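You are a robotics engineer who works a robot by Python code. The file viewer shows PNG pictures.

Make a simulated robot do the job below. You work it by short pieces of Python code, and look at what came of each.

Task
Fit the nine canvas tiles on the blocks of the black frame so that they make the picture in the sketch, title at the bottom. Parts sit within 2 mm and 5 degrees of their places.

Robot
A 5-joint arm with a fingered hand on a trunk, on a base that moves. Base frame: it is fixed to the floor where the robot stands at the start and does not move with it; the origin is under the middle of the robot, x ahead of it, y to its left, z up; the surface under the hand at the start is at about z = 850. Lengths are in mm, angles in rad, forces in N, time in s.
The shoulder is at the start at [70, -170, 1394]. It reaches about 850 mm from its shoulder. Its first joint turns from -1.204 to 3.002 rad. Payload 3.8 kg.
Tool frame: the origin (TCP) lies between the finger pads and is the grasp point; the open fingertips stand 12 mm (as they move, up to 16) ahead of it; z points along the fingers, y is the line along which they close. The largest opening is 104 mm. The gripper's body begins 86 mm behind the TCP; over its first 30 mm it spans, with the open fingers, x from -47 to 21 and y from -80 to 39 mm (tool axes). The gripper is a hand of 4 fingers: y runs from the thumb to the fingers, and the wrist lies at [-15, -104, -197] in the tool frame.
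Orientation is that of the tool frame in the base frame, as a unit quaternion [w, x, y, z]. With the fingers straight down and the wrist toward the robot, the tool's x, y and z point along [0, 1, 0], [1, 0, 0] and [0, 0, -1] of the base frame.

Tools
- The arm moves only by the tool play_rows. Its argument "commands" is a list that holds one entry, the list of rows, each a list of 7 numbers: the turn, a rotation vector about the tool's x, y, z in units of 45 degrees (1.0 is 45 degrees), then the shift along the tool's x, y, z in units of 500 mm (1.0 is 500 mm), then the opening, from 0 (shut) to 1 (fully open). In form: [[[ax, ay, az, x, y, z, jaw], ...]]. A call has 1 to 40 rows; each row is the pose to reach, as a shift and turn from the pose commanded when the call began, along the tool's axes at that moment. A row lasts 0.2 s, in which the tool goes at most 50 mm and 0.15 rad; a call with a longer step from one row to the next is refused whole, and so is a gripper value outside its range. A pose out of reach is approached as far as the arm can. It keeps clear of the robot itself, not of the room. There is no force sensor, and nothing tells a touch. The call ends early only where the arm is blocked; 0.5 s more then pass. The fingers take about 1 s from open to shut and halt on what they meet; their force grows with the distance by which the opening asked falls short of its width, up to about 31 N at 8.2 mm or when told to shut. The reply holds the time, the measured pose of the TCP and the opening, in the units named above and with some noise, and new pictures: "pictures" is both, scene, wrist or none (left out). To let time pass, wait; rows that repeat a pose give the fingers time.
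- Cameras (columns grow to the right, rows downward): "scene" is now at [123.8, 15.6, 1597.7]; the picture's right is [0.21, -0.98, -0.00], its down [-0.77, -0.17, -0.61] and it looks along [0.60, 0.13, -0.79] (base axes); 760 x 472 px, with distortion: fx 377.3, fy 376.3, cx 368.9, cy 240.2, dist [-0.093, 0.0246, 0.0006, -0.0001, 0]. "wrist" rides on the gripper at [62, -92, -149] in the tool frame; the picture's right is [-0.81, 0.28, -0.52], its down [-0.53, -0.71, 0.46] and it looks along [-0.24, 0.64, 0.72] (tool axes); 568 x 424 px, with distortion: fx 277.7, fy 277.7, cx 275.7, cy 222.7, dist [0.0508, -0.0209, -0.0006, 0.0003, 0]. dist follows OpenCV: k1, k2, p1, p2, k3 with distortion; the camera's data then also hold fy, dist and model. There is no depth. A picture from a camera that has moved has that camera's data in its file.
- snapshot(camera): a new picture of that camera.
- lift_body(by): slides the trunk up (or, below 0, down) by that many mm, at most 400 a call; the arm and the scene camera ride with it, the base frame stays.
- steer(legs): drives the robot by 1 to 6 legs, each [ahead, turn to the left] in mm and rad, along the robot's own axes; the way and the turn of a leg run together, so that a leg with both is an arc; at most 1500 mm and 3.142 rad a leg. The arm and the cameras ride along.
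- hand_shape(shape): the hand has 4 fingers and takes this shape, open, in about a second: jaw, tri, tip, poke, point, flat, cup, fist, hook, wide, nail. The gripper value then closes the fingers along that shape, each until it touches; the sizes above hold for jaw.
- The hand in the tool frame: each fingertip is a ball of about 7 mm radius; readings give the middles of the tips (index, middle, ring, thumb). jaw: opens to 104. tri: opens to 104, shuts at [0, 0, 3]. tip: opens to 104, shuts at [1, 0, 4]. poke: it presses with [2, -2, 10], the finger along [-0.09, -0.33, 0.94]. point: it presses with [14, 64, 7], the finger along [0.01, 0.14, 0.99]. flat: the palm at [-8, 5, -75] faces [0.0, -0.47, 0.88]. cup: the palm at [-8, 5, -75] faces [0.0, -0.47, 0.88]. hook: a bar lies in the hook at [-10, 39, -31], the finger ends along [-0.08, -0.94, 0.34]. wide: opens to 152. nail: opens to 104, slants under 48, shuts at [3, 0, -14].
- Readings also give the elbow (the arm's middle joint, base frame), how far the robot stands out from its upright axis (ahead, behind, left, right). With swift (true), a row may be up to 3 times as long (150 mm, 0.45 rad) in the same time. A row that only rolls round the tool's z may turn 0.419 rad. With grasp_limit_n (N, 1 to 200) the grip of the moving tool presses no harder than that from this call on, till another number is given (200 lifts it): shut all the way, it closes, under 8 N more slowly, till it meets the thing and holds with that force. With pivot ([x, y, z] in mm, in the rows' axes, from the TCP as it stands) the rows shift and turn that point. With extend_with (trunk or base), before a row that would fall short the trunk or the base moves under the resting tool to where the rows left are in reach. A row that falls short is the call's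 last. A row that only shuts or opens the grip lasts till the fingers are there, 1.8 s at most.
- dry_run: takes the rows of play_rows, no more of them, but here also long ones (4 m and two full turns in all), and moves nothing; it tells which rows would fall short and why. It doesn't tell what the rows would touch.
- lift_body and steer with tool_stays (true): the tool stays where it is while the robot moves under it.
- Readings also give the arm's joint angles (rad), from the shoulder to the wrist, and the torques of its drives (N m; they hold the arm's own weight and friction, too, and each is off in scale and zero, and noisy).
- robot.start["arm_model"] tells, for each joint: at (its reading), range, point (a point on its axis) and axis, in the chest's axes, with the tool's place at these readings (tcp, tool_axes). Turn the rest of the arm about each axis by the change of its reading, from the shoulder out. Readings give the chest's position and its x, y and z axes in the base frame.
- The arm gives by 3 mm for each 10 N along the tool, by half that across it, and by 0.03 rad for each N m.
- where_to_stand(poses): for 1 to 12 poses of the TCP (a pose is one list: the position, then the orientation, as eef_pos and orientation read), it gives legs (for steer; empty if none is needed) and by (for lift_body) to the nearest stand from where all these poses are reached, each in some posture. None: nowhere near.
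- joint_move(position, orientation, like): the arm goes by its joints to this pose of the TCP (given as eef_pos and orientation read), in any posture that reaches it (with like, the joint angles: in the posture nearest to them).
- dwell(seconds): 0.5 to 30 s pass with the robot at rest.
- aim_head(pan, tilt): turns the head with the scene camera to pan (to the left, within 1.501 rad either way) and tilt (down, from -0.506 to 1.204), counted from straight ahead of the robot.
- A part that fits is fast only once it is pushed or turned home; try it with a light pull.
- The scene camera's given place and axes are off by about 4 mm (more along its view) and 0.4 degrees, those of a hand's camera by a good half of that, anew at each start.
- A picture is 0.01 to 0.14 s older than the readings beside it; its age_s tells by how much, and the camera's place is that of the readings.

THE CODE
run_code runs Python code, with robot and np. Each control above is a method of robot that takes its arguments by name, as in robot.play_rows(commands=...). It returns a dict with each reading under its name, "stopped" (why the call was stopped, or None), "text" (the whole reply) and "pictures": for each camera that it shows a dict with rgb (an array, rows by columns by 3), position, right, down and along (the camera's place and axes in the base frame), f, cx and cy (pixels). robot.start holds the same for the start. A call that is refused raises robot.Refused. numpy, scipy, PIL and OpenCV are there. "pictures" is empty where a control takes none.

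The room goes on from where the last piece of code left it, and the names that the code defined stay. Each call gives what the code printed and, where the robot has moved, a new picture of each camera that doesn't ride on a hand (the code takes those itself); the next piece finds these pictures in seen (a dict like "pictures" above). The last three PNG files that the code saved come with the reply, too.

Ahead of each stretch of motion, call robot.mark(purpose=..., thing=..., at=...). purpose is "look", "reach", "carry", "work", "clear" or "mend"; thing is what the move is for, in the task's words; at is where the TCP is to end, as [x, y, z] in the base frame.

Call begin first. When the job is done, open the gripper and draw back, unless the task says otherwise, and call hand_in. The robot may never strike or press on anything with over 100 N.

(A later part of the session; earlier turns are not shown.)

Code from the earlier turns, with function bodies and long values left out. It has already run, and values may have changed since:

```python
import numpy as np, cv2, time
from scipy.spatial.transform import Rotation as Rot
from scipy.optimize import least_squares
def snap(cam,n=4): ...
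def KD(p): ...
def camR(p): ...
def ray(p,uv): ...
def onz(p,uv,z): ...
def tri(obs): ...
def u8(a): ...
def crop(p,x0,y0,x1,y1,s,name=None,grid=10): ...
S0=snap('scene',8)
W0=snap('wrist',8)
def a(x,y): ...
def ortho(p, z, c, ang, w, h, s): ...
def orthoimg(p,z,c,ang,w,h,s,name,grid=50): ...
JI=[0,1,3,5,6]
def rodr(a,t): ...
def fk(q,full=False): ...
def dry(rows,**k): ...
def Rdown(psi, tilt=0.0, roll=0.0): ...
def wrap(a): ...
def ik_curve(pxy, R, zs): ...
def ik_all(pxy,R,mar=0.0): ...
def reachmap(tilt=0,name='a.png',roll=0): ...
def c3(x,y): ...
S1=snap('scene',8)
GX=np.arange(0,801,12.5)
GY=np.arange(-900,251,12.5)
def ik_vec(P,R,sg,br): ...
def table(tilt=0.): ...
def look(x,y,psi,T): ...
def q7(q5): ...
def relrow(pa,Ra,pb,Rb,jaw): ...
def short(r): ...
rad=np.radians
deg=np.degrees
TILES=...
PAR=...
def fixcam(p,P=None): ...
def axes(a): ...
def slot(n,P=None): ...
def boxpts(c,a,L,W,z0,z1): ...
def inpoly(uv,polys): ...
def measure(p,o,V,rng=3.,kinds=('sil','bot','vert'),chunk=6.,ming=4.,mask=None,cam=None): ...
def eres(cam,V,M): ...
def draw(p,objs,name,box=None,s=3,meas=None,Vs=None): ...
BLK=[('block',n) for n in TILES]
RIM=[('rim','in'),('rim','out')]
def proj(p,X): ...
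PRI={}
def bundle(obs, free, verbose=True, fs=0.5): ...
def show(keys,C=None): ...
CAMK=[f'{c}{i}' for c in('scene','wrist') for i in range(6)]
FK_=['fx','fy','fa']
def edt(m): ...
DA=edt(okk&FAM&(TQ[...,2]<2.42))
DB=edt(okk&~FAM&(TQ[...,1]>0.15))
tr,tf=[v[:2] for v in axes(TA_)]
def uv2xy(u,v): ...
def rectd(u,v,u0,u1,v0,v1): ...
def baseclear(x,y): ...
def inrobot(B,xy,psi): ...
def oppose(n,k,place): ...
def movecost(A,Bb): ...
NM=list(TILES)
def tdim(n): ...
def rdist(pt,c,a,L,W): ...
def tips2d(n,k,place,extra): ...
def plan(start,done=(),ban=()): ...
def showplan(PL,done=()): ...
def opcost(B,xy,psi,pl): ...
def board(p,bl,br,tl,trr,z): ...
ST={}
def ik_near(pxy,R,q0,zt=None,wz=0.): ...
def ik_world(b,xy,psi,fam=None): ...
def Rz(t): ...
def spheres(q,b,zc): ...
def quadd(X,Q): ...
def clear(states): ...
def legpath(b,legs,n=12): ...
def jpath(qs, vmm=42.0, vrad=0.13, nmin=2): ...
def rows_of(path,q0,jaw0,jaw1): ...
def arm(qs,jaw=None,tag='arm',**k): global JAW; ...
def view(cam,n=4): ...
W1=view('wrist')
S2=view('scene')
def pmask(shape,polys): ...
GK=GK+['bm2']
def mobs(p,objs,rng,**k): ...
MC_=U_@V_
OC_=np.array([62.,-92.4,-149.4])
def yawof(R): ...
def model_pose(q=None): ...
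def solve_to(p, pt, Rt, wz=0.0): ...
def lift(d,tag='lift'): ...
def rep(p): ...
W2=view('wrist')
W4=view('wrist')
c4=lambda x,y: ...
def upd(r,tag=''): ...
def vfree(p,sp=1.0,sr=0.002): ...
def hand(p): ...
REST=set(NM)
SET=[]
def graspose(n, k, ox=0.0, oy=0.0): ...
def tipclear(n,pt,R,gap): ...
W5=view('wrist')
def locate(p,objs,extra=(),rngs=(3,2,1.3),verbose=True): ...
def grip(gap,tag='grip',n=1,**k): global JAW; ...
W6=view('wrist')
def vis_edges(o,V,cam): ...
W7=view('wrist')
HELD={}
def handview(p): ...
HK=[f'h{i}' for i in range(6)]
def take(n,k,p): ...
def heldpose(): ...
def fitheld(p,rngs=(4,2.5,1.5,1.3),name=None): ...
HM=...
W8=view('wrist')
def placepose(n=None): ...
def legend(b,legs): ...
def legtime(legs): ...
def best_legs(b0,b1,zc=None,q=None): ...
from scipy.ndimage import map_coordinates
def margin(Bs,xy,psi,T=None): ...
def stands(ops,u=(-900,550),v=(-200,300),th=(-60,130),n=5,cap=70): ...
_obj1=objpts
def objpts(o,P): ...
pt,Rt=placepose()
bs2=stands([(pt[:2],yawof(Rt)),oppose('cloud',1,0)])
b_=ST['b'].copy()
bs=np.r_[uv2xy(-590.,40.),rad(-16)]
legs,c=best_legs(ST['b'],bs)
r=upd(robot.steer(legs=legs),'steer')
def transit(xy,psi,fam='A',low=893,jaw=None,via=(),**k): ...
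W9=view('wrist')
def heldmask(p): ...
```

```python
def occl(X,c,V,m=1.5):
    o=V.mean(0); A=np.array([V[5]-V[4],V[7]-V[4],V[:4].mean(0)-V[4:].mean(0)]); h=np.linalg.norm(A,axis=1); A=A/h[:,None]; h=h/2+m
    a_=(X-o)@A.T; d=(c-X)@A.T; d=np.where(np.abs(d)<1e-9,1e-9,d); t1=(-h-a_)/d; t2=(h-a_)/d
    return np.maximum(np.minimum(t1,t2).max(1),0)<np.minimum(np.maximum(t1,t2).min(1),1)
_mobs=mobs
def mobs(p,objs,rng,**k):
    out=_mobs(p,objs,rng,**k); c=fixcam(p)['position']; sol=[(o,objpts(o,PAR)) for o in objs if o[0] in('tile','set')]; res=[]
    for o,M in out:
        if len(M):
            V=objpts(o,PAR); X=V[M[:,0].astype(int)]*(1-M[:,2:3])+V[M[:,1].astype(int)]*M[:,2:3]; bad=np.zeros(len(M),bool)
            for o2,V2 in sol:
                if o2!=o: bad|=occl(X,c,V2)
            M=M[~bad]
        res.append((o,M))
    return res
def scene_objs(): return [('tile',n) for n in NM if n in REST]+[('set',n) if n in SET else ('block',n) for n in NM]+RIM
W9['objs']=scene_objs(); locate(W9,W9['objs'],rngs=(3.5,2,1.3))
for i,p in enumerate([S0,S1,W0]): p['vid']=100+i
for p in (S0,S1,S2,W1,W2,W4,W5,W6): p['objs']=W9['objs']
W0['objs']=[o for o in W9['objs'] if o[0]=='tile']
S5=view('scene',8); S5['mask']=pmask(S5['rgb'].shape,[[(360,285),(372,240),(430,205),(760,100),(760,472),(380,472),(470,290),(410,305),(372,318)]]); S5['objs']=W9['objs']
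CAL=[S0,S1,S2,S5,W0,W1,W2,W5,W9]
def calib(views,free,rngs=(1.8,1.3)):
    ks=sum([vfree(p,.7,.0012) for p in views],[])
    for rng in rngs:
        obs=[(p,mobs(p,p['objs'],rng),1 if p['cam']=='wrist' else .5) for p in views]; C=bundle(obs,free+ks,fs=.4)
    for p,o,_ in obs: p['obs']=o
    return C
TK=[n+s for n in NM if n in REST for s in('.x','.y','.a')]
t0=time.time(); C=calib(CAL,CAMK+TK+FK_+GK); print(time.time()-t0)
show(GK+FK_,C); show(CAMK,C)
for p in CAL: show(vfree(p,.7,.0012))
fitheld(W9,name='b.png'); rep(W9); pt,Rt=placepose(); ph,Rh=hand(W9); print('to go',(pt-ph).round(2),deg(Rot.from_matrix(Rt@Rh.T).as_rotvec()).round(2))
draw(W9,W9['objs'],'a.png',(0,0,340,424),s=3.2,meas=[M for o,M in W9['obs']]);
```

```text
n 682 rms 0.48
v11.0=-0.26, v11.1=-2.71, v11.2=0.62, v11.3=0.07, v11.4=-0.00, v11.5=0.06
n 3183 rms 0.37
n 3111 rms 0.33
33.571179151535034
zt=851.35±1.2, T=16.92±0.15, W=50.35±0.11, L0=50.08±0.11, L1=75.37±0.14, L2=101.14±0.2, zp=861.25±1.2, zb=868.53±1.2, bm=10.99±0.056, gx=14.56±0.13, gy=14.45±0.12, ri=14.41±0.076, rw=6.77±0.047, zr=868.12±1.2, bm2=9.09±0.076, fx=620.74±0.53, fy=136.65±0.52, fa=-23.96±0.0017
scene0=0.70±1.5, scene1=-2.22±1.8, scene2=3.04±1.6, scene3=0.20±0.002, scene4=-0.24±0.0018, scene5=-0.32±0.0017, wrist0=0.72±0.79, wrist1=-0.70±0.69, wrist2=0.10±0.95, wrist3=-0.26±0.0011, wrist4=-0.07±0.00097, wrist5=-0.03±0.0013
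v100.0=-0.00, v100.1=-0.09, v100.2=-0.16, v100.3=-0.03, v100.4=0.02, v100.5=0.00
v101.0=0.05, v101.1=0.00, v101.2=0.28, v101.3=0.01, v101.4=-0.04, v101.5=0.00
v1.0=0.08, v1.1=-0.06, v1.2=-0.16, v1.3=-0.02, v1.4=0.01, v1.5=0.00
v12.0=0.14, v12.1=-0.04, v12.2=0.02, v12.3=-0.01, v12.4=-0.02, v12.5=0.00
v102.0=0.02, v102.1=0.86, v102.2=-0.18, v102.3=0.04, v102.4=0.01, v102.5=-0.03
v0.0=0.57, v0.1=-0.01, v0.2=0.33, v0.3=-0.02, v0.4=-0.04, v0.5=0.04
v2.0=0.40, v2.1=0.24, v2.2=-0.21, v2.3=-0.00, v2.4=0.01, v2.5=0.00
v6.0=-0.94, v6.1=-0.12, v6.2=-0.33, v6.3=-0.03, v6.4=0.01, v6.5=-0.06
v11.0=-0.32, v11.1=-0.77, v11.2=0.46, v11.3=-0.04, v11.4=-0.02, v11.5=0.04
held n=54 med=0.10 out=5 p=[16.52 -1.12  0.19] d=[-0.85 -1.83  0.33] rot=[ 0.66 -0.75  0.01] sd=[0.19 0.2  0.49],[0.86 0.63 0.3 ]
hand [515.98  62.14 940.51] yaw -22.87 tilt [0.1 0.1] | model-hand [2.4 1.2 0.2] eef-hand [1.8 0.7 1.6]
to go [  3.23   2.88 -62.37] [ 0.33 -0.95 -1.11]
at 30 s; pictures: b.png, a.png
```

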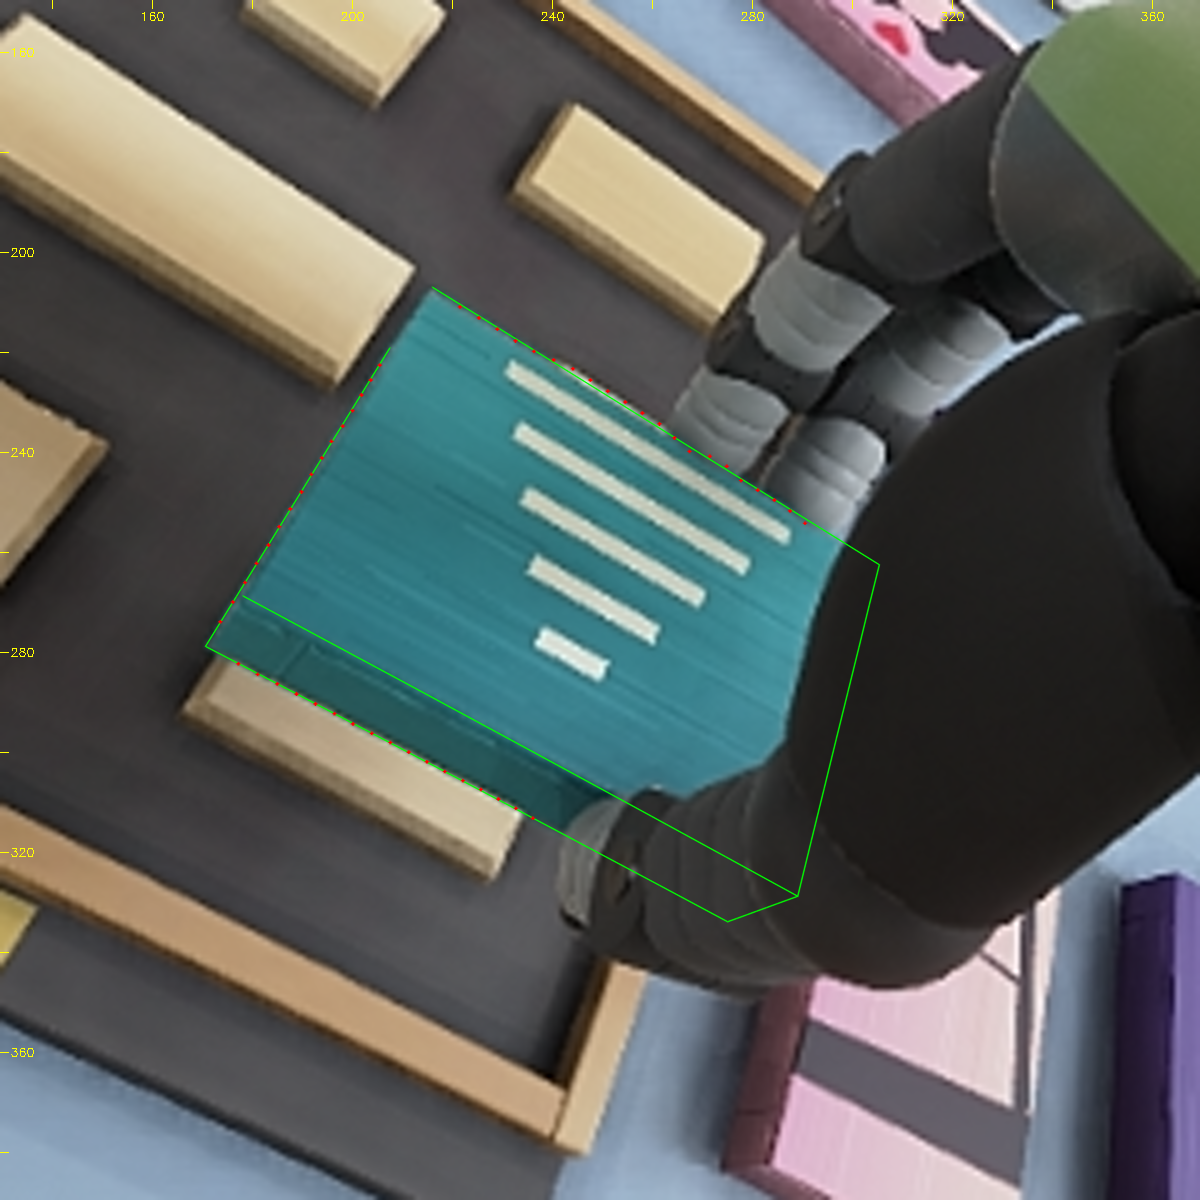

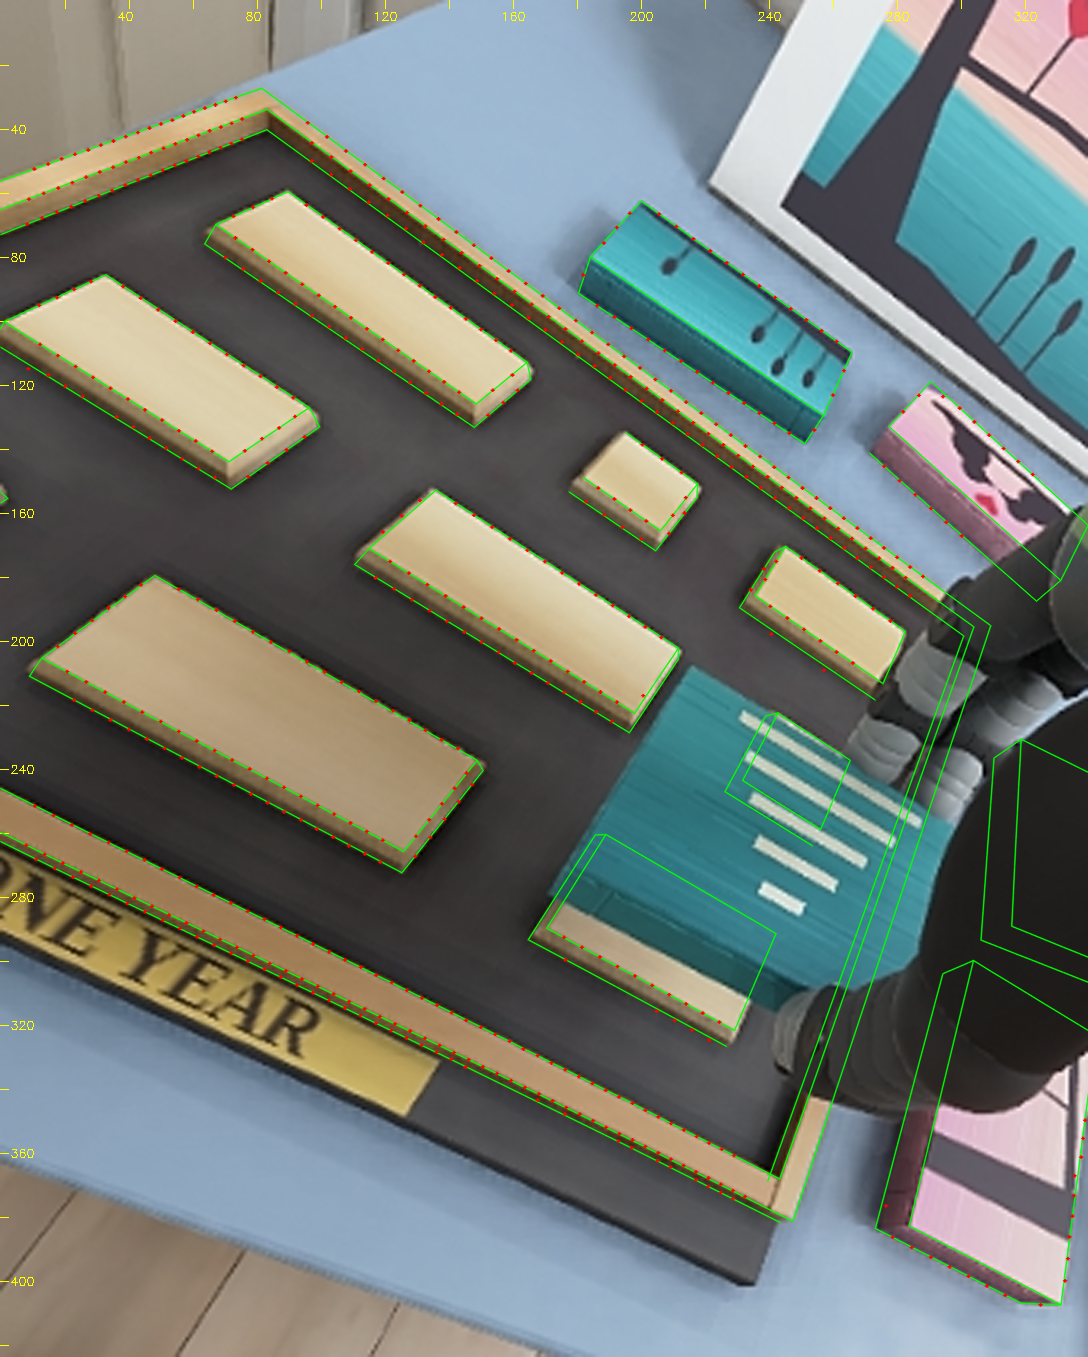

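```python
def placepose():
    hp,hR=heldpose(); n=HELD['n']; up=hR[:,1]; rel=np.arctan2(up[0],up[1])  # yaw of the tile's up from tool y (tool x is 90 deg to the left)
    Rt=Rdown(PAR['fa']-rel); bot=hp-hR[:,2]*PAR['T']*0.6
    pt=np.r_[slot(n)[:2],0]-Rt@bot; pt[2]=PAR['zp']+PAR['T']+hp[2]; return pt,Rt
for k in ('h3','h4'): PRI[k]=(0,.009)
fitheld(W9); pt,Rt=placepose(); print(pt,deg(yawof(Rt)))
q,e,z=solve_to(W9,pt,Rt); arm([q]); lift(pt[2]+14-z)
def look_place(name='a.png',rngs=(3,2,1.3)):
    p=view('wrist'); fitheld(p,rngs=(2.5,1.5,1.3)); p['mask']=heldmask(p); p['objs']=scene_objs(); locate(p,[o for o in p['objs'] if o[0]!='tile'],rngs=rngs); rep(p)
    pt,Rt=placepose(); ph,Rh=hand(p); d=pt-ph; print('to go (world)',d.round(2),'(tool xy)',(Rh.T@np.r_[d[:2],0])[:2].round(2),'yaw',deg(wrap(yawof(Rt)-yawof(Rh))).round(2))
    if name:
        V=objpts(('held',HELD['n']),PAR)@Rh.T+ph
        draw(p,p['objs'],name,(60,90,400,400),s=3.6,Vs=[(('held',HELD['n']),V)])
    return p,pt,Rt,d
W10,pt,Rt,d=look_place()
```

```text
held n=54 med=0.15 out=3 p=[16.38 -1.25  0.08] d=[-1.   -1.96  0.23] rot=[ 0.07 -0.17 -0.1 ] sd=[0.14 0.22 0.44],[0.48 0.45 0.27]
[519.41515832  65.1406235  878.2529193 ] -24.085970931067752
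[arm 2] t=30.9 stop=None eef=[520.7, 65.3, 944.8] yaw=-24.4 gap=45.3 chest=[249.9, 537.0, 1340.6] th=-16.0 tq=[ 6.53  7.11  0.7  -0.26  0.  ]
[lift] t=32.1 stop=None eef=[521.5, 66.1, 892.1] yaw=-24.4 gap=46.5 chest=[250.3, 536.5, 1288.3] th=-16.0 tq=[ 7.17  6.55  0.48 -0.18 -0.03]
held n=54 med=0.15 out=1 p=[15.97 -1.41  0.55] d=[-1.4  -2.12  0.7 ] rot=[ 0.25 -0.68 -0.54] sd=[0.16 0.2  0.4 ],[0.48 0.45 0.3 ]
n 606 rms 0.42
v13.0=-0.24, v13.1=0.45, v13.2=0.82, v13.3=-0.01, v13.4=0.14, v13.5=0.11
hand [519.64  66.03 892.65] yaw -24.34 tilt [0.02 0.17] | model-hand [2.7 0.3 0. ] eef-hand [ 1.9  0.1 -0.5]
to go (world) [  0.03  -0.48 -13.93] (tool xy) [-0.42  0.23] yaw -0.19
at 32 s; pictures: scene, a.png
```

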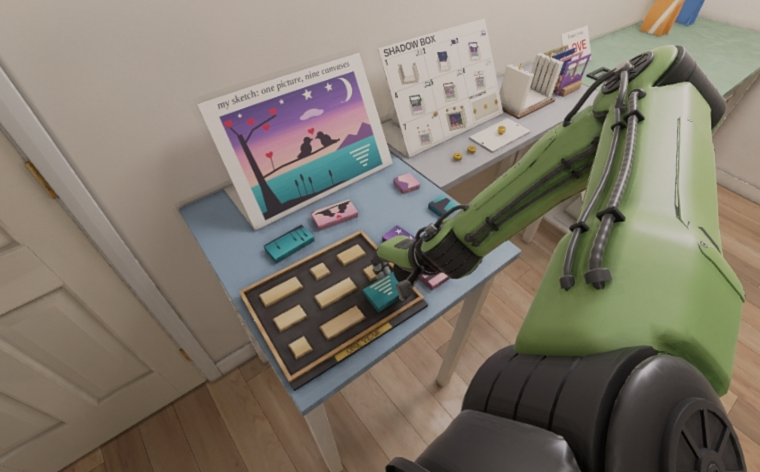

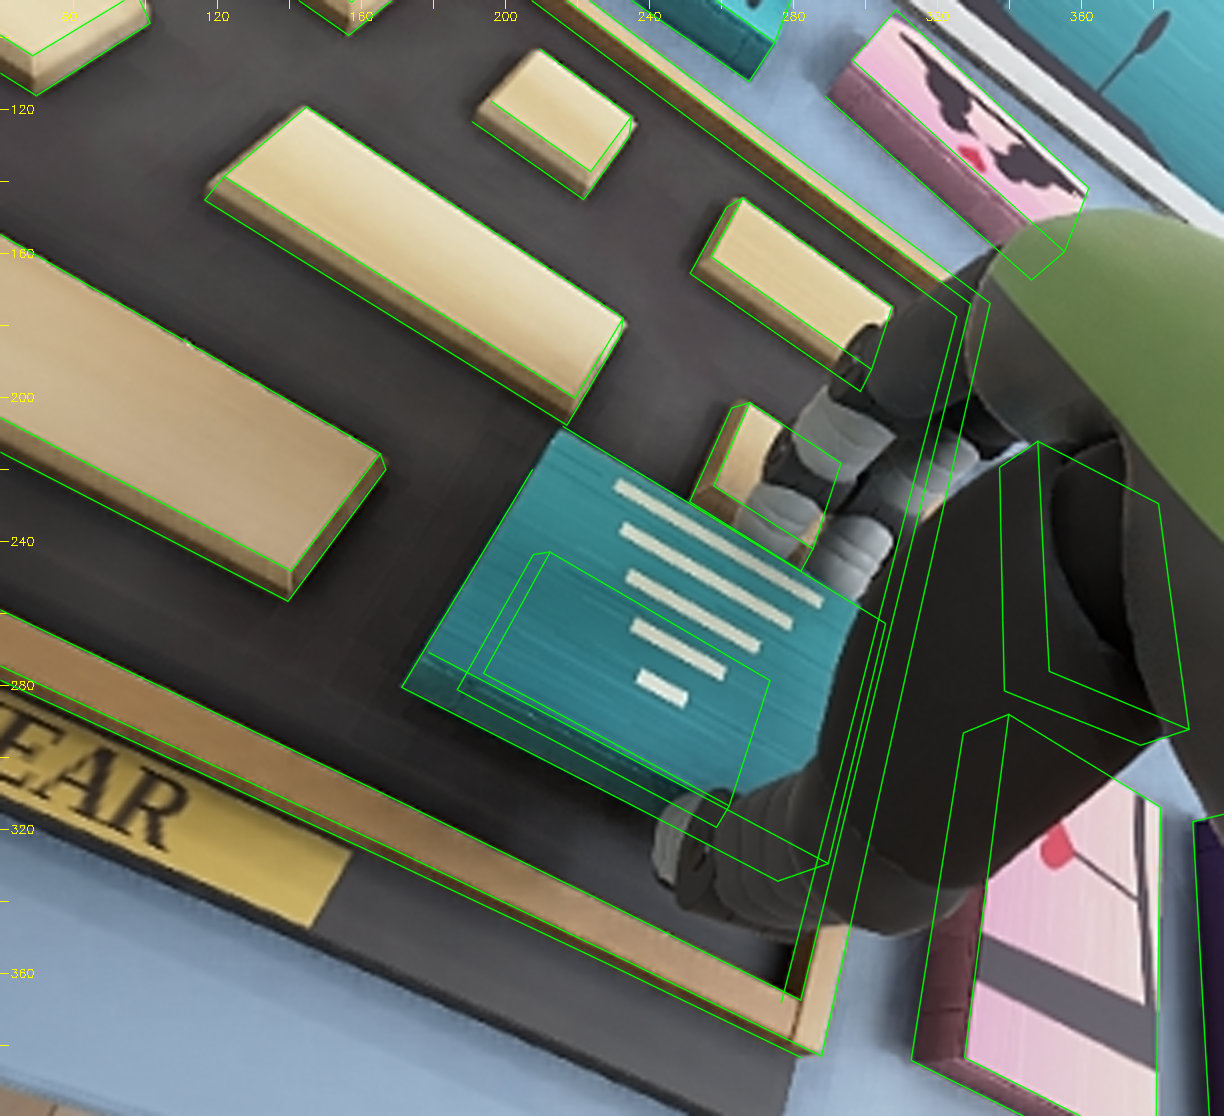

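```python
lift(d[2]-0.8)
W11,pt,Rt,d=look_place(); print(ST['fingertips'])
```

```text
[lift] t=33.1 stop=None eef=[521.6, 66.5, 877.9] yaw=-24.4 gap=46.4 chest=[249.8, 536.8, 1274.5] th=-16.0 tq=[ 7.54  6.37  0.8  -0.24  0.  ]
held n=52 med=0.11 out=2 p=[15.96 -1.03  0.57] d=[-1.42 -1.74  0.72] rot=[ 0.3  -0.42  0.35] sd=[0.14 0.21 0.4 ],[0.48 0.43 0.28]
n 600 rms 0.42
v14.0=0.10, v14.1=0.12, v14.2=-0.28, v14.3=0.01, v14.4=0.03, v14.5=0.04
hand [519.49  65.63 878.9 ] yaw -24.32 tilt [-0.03  0.18] | model-hand [ 2.6  0.4 -0.1] eef-hand [ 2.1  0.9 -1. ]
to go (world) [ 0.06 -0.04 -0.16] (tool xy) [-0.01  0.07] yaw 0.69
[[8.7, 30.4, 4.5], [-9.0, 29.4, 4.3], [-24.6, -3.8, -64.9], [-0.5, -31.5, 2.7]]
at 33 s; pictures: scene, a.png
```

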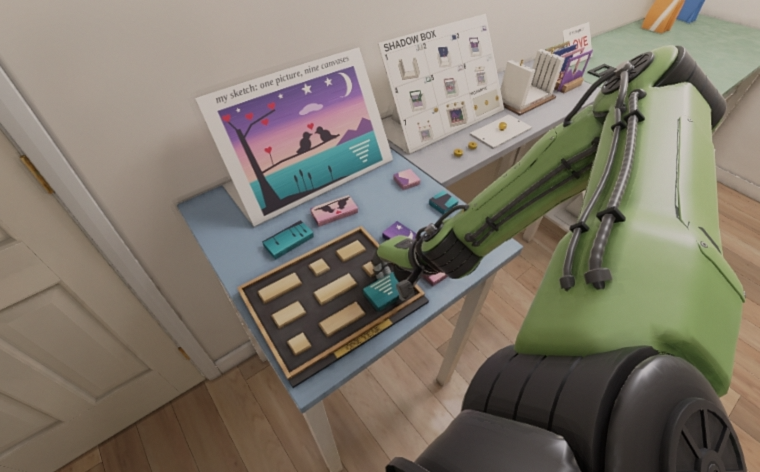

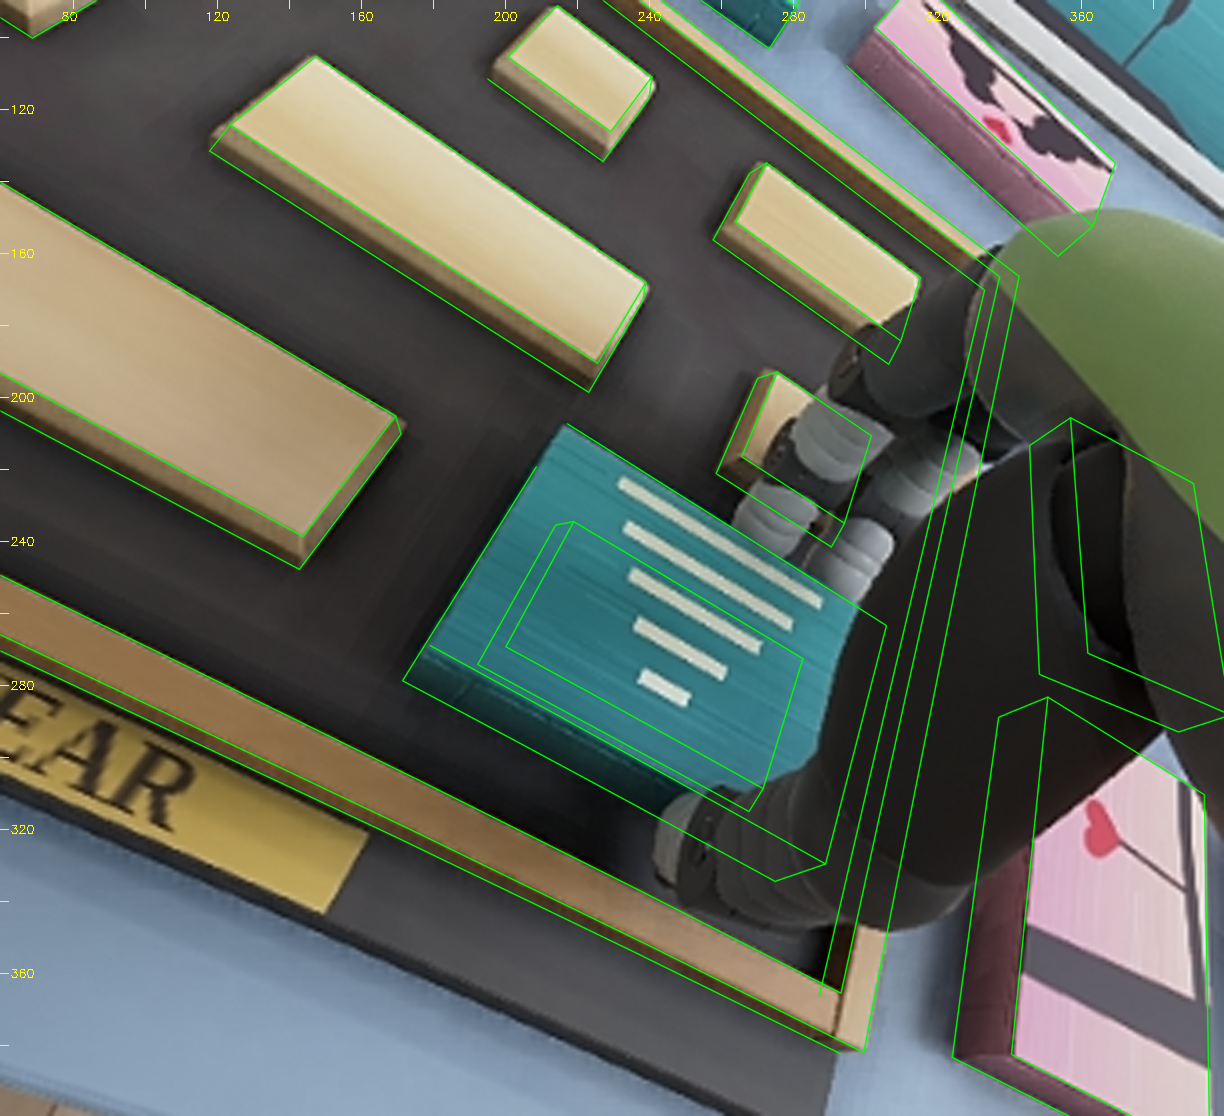

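```python
robot.mark(purpose='work',thing='canvas tile with the reflection',at=[520.,66.,875.])
def tiletop(p): 
    ph,Rh=hand(p); hp,hR=heldpose(); t=ph+Rh@hp; r,f=axes(PAR['fa']); dd=t-slot(HELD['n']); print('   tile du,dv,dz',round(dd@r,2),round(dd@f,2),round(t[2]-PAR['zp']-PAR['T'],2))
PRI['h2']=(0,2.)
tiletop(W11)
lift(-4); W12,pt,Rt,d=look_place('a.png'); tiletop(W12); print(ST['fingertips'],ST['trunk travel left (down, up)'])
```

```text
tile du,dv,dz -0.11 0.2 0.21
[lift] t=33.9 stop=None eef=[520.6, 64.9, 875.2] yaw=-24.4 gap=46.3 chest=[247.5, 537.2, 1271.1] th=-16.1 tq=[ 5.29  6.75  1.04 -0.22  0.01]
held n=53 med=0.14 out=3 p=[15.91  1.49  5.89] d=[-1.46  0.79  6.04] rot=[ 0.22 -0.31  0.37] sd=[0.16 0.29 0.54],[0.51 0.44 0.33]
n 604 rms 0.43
v15.0=0.07, v15.1=0.22, v15.2=-0.13, v15.3=-0.01, v15.4=0.13, v15.5=0.06
hand [519.55  65.22 875.57] yaw -24.36 tilt [0.07 0.22] | model-hand [ 0.   0.8 -0.4] eef-hand [ 1.  -0.3 -0.4]
to go (world) [-2.31  1.41  8.48] (tool xy) [ 0.33 -2.69] yaw 0.74
   tile du,dv,dz 0.28 2.95 -8.42
[[9.1, 28.7, 4.1], [-9.8, 29.0, 4.1], [-25.4, -3.9, -64.5], [-0.5, -31.5, 2.7]] [-723.0, 217.0]
at 34 s; pictures: scene, a.png
```

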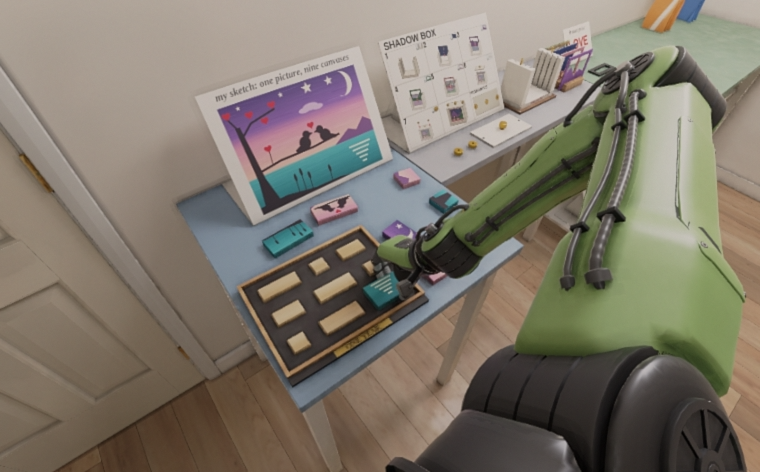

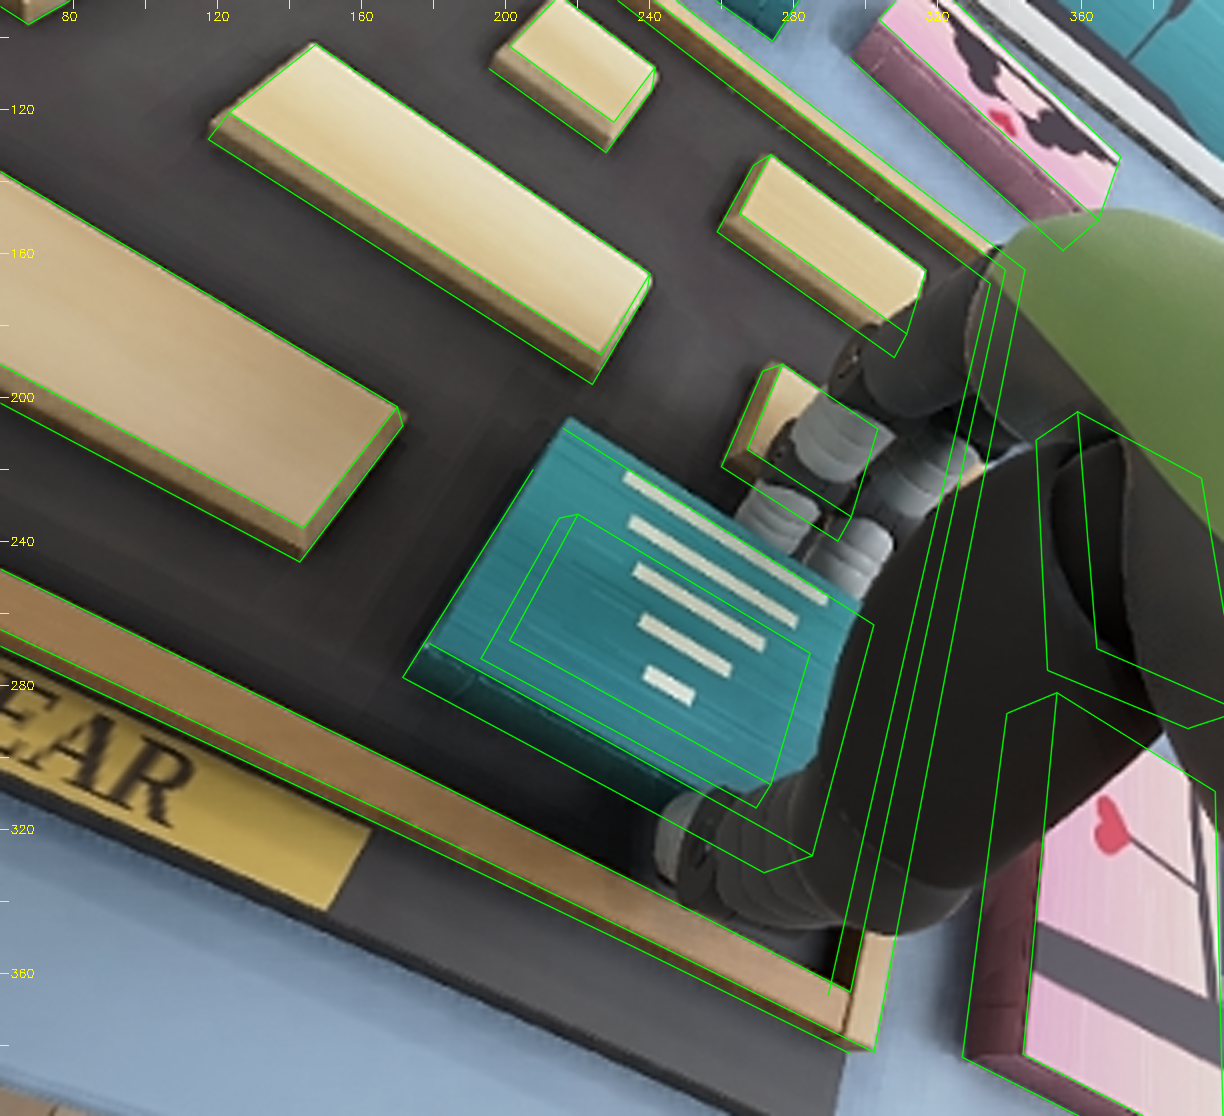

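```python
def topres(p,V,kinds=('sil','crease'),rng=3.,mask=None,o=('set','x')): return measure(p,o,V,rng,kinds=kinds,chunk=4.,mask=mask)
def fitset(n,views,rngs=(3.5,2,1.3),kinds=('sil','crease'),verbose=True,tilt=False):
    ks=[n+s for s in('.du','.dv','.dz','.da')]
    for k,sg in zip(ks,(3,3,5,.08)): PAR.setdefault(k,0.); PRI[k]=(0,sg)
    for rng in rngs:
        obs=[]
        for p in views:
            o=('set',n); V=objpts(o,PAR); M=measure(p,o,V,rng,kinds=kinds,chunk=4.,mask=p.get('hmask',p.get('mask')))
            if len(M):
                X=V[M[:,0].astype(int)]*(1-M[:,2:3])+V[M[:,1].astype(int)]*M[:,2:3]; c=fixcam(p)['position']; bad=np.zeros(len(M),bool)
                for m in SET:
                    if m!=n: bad|=occl(X,c,objpts(('set',m),PAR))
                M=M[~bad]
            obs.append((p,[(o,M)],1 if p['cam']=='wrist' else .5))
        C=bundle(obs,ks,verbose=False,fs=max(.4,rng/4))
    e=np.concatenate([eres(fixcam(p),objpts(o,PAR),ms[0][1]) for p,ms,w in obs if len(ms[0][1])])
    if verbose: print(f'  set n={len(e)} med={np.median(np.abs(e)):.2f}',end=' '); show(ks,C)
    return obs
for p in (W11,W12): p['hmask']=HM[50]; fitset('refl',[p])
lift(4.5); W13=view('wrist'); W13['mask']=W12['mask']; W13['hmask']=HM[50]; locate(W13,[o for o in scene_objs() if o[0]!='tile']); rep(W13); obs=fitset('refl',[W13],rngs=(5,3,2,1.3))
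draw(W13,[('set','refl')],'a.png',(130,150,370,390),5,[obs[0][1][0][1]]);
```

```text
set n=37 med=0.07 refl.du=-0.00±3, refl.dv=0.38±0.24, refl.dz=-0.28±0.4, refl.da=0.21±0.0045
  set n=37 med=0.06 refl.du=-0.00±3, refl.dv=-0.21±0.25, refl.dz=-0.28±0.39, refl.da=-0.52±0.0047
[lift] t=34.7 stop=None eef=[521.0, 65.2, 879.1] yaw=-24.4 gap=46.4 chest=[248.7, 537.0, 1275.1] th=-16.0 tq=[ 7.77  6.96  0.82 -0.31  0.03]
n 604 rms 0.42
v16.0=0.33, v16.1=0.00, v16.2=0.14, v16.3=0.05, v16.4=0.06, v16.5=0.00
hand [519.31  65.21 878.6 ] yaw -24.32 tilt [0.04 0.17] | model-hand [1.7 0.3 0.7] eef-hand [ 1.7 -0.   0.5]
  set n=36 med=0.06 refl.du=0.02±3, refl.dv=3.59±0.3, refl.dz=-7.01±0.5, refl.da=-0.40±0.005
at 35 s; pictures: scene, a.png
```

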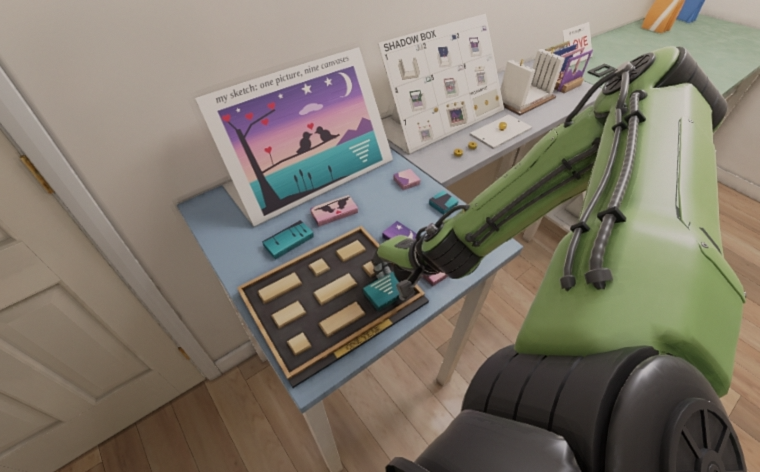

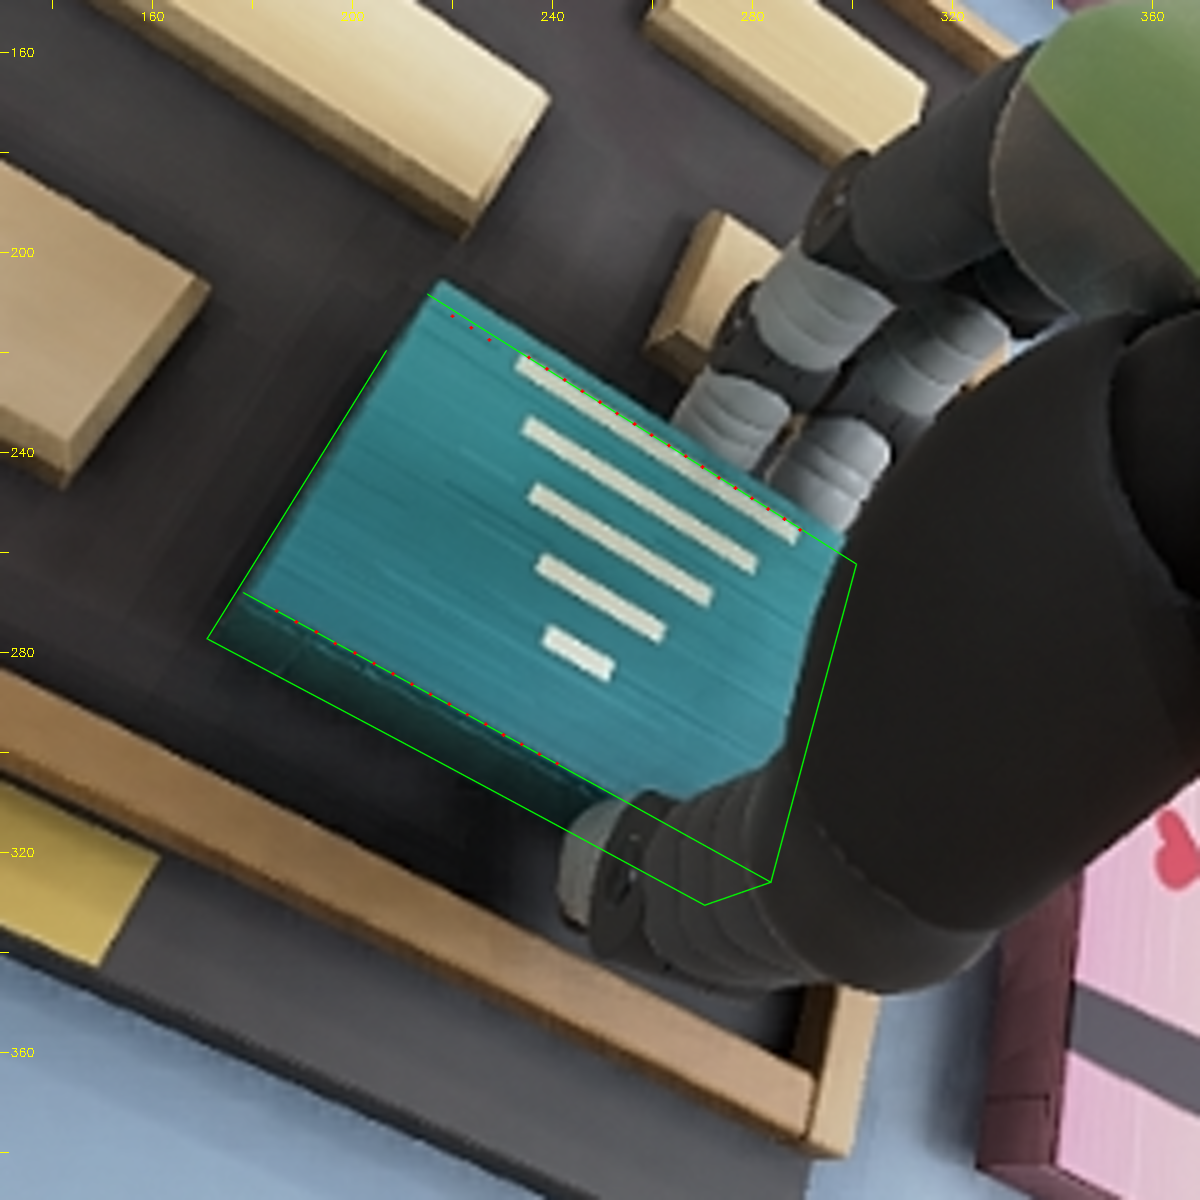

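```python
def stripe(p):
    g=p['rgb'][205:295,225:295].min(-1); w=np.clip(g-130,0,None); w[:45,40:]=0; yy,xx=np.mgrid[205:295,225:295]; m=(yy>245)&(xx<268)&(yy-245>(xx-232)*.55-2); w=w*m
    return np.array([(w*xx).sum(),(w*yy).sum()]).round(1)/w.sum()
for p in (W11,W12,W13): print(stripe(p).round(2),p['st']['q'][JI])
grip(0,'squeeze')
lift(-8); W14=view('wrist'); W14['mask']=W12['mask']; W14['hmask']=HM[50]; locate(W14,[o for o in scene_objs() if o[0]!='tile']); rep(W14); print(stripe(W14).round(2),ST['q'][JI],ST['fingertips'])
for s_ in('.du','.dv','.dz','.da'): PAR['refl'+s_]=0.
obs=fitset('refl',[W14],rngs=(2,1.3))
draw(W14,[('set','refl')],'a.png',(130,150,370,390),5,[obs[0][1][0][1]]);
```

```text
[248.79 268.32] [-0.955  1.859  2.119 -0.637  1.977]
[249.59 267.37] [-0.955  1.857  2.117 -0.634  1.977]
[249.57 267.69] [-0.953  1.854  2.117 -0.635  1.974]
[squeeze] t=35.5 stop=None eef=[521.0, 65.4, 879.1] yaw=-24.3 gap=39.9 chest=[248.6, 537.0, 1275.1] th=-16.0 tq=[ 7.1   7.43  0.34 -0.34  0.04]
   tips [[9.7, 29.3, 3.9], [-9.7, 29.6, 3.4], [-25.0, -3.7, -65.2], [0.4, -31.0, 3.2]]
[lift] t=36.2 stop=None eef=[522.0, 67.1, 873.4] yaw=-24.5 gap=39.7 chest=[247.5, 538.5, 1265.7] th=-16.1 tq=[3.01 6.16 1.96 0.95 0.09]
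n 474 rms 0.72
v17.0=-0.61, v17.1=-0.99, v17.2=-2.35, v17.3=-0.06, v17.4=-0.25, v17.5=0.14
hand [521.92  65.39 871.66] yaw -24.37 tilt [ 0.75 -0.2 ] | model-hand [1.2 1.2 2. ] eef-hand [0.1 1.7 1.7]
[251.96 268.58] [-0.951  1.866  2.121 -0.642  1.986] [[8.4, 27.9, 3.2], [-10.1, 27.9, 2.0], [-25.0, -3.7, -65.2], [0.4, -31.0, 3.2]]
  set n=35 med=0.07 refl.du=0.01±3, refl.dv=1.23±0.26, refl.dz=-1.86±0.39, refl.da=-0.28±0.0049
at 36 s; pictures: scene, a.png
```

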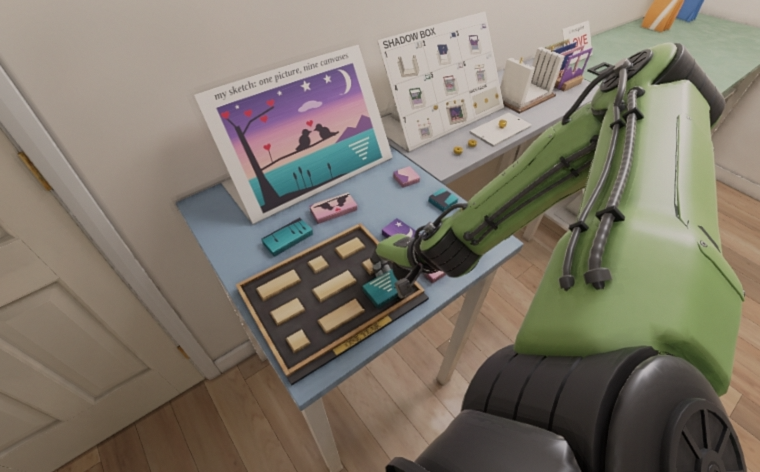

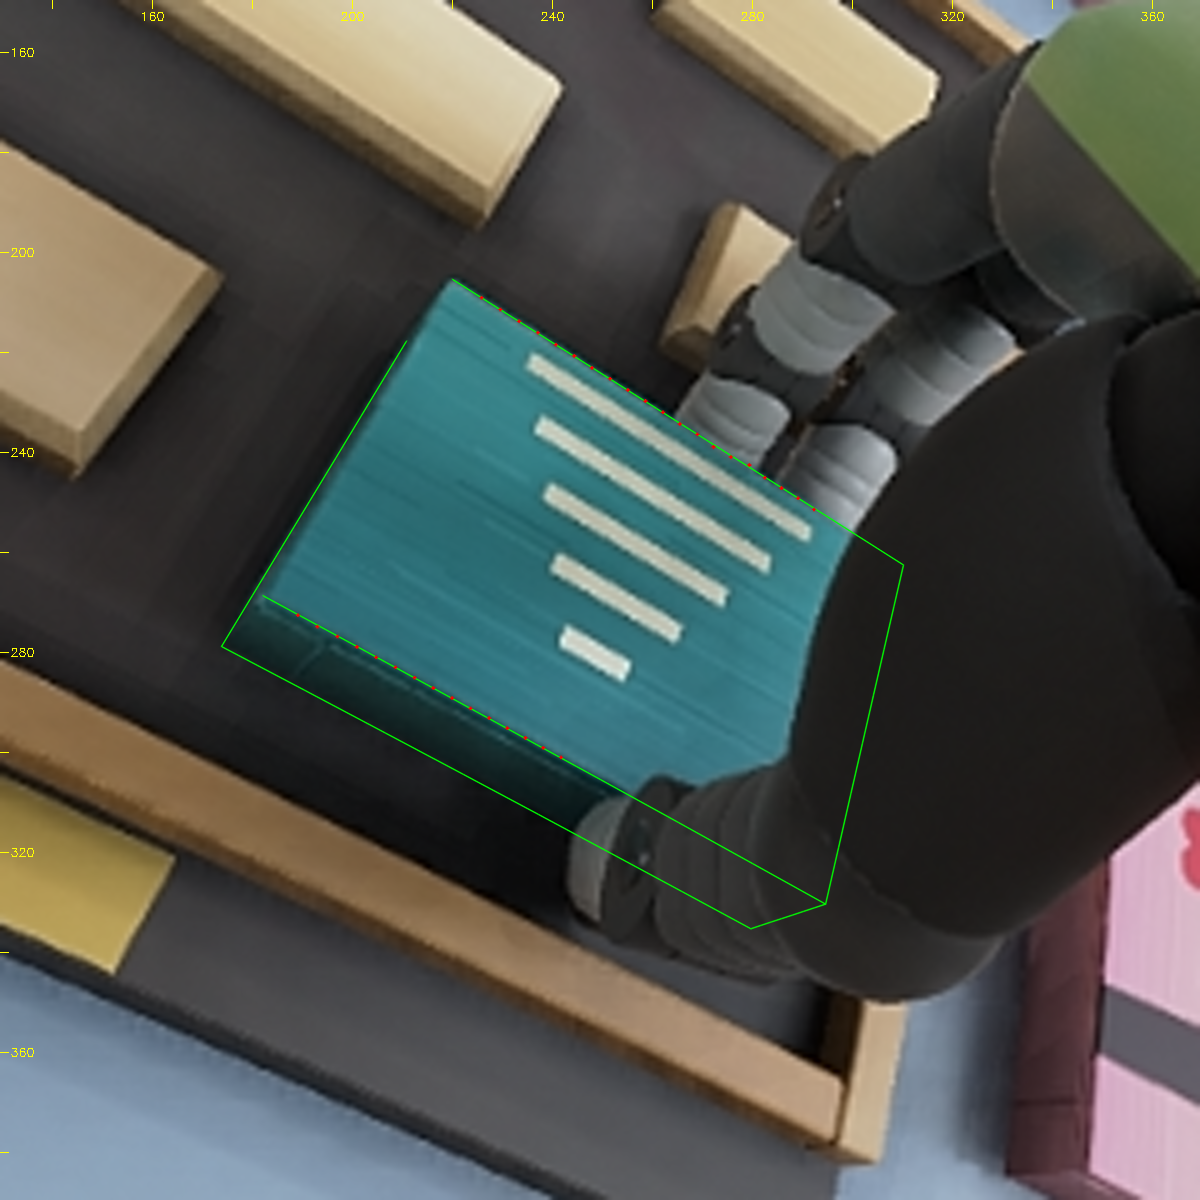

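```python
grip(44,'ease'); lift(9)
W15=view('wrist'); W15['mask']=W12['mask']; W15['hmask']=HM[50]; print(stripe(W15).round(2),ST['q'][JI],ST['fingertips'])
F0=[PAR[k] for k in FK_]
locate(W15,scene_objs(),extra=FK_,rngs=(4,3,2,1.3)); rep(W15); print(F0[:2],deg(F0[2]))
for s_ in('.du','.dv','.dz','.da'): PAR['refl'+s_]=0.
PAR['refl.dz']=2.
obs=fitset('refl',[W15],rngs=(2.5,1.3))
draw(W15,scene_objs()+[('set','refl')],'a.png',s=2.5,meas=[obs[0][1][0][1]]);
```

```text
[ease] t=37.1 stop=None eef=[522.0, 66.1, 870.2] yaw=-24.3 gap=48.5 chest=[248.8, 536.7, 1266.2] th=-16.0 tq=[ 5.65  7.15  0.45 -0.19  0.07]
   tips [[8.4, 29.8, 3.1], [-10.3, 30.9, 3.6], [-24.8, -7.4, -62.5], [-0.6, -34.3, 2.8]]
[lift] t=38.0 stop=None eef=[521.4, 65.8, 879.7] yaw=-24.3 gap=46.6 chest=[250.1, 537.0, 1276.5] th=-16.0 tq=[ 6.25  7.48  0.7  -0.21  0.08]
[252.95 271.7 ] [-0.955  1.854  2.117 -0.635  1.974] [[8.7, 30.0, 4.1], [-9.3, 29.9, 4.1], [-25.1, -4.8, -64.3], [-0.4, -33.0, 3.4]]
n 705 rms 0.42
v18.0=0.48, v18.1=0.23, v18.2=0.70, v18.3=-0.03, v18.4=0.05, v18.5=-0.04, fx=621.10, fy=136.88, fa=-23.99
hand [519.47  65.2  879.68] yaw -24.38 tilt [0.08 0.18] | model-hand [2.1 0.6 0.2] eef-hand [1.9 0.6 0. ]
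[np.float64(620.7395182352689), np.float64(136.65116238708103)] -23.962659166167057
  set n=37 med=0.05 refl.du=-0.00±3, refl.dv=-0.03±0.29, refl.dz=3.55±0.45, refl.da=0.07±0.005
at 38 s; pictures: scene, a.png
```

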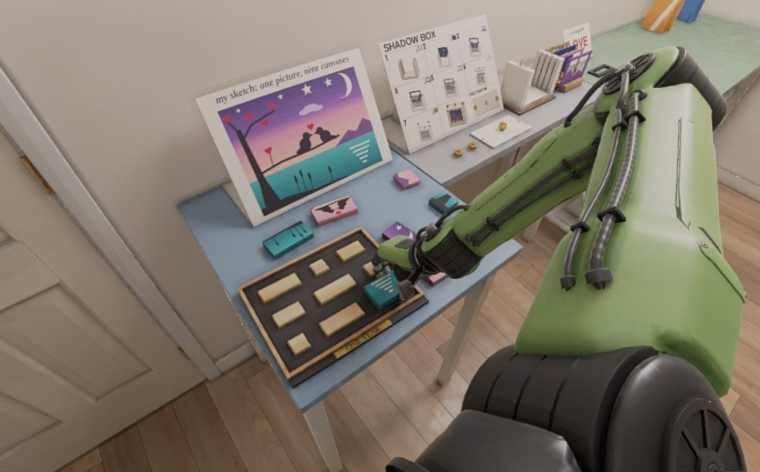

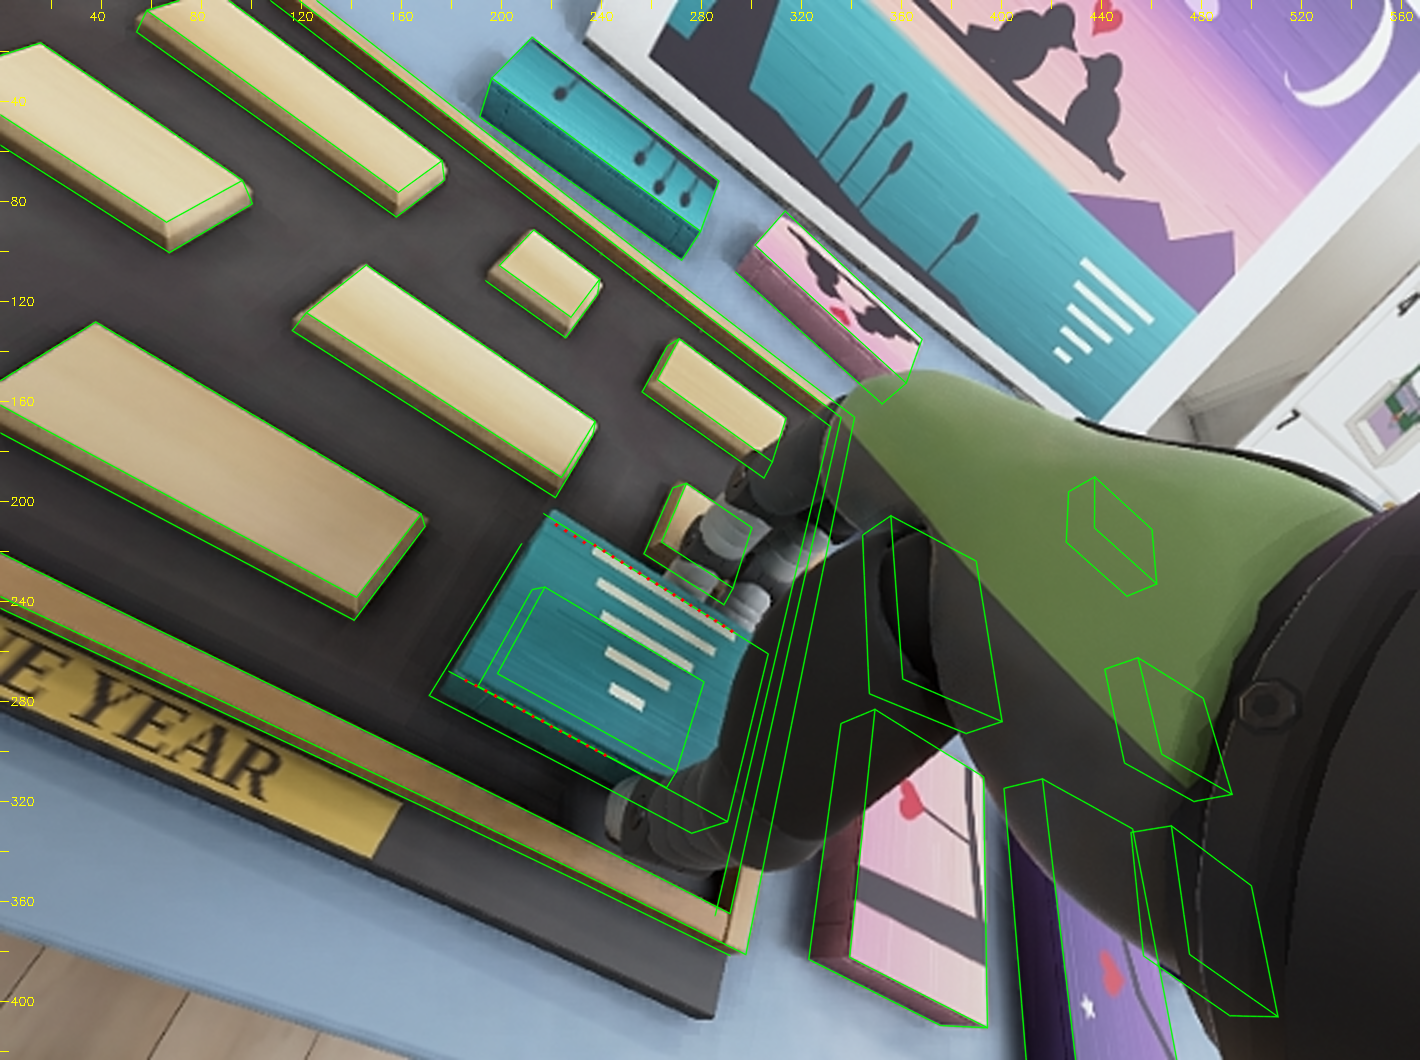

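```python
HELD['p']=HELD['p']+[-1.5,-1.7,-8.]
for k in HK: PAR[k]=0.
PRI['h2']=(0,1.5)
fitheld(W15,rngs=(2.5,1.5,1.3),name='b.png'); tiletop(W15)
pt,Rt=placepose(); ph,Rh=hand(W15); d=pt-ph; print(d.round(2),deg(wrap(yawof(Rt)-yawof(Rh))))
```

```text
held n=51 med=0.06 out=1 p=[15.32 -1.24 -6.19] d=[-0.55 -0.25  1.96] rot=[ 0.13 -0.09 -0.3 ] sd=[0.13 0.21 0.44],[0.5  0.41 0.27]
   tile du,dv,dz 1.34 -0.04 7.76
[ 0.64  1.18 -7.7 ] 0.06011135640736243
at 38 s; pictures: b.png
```

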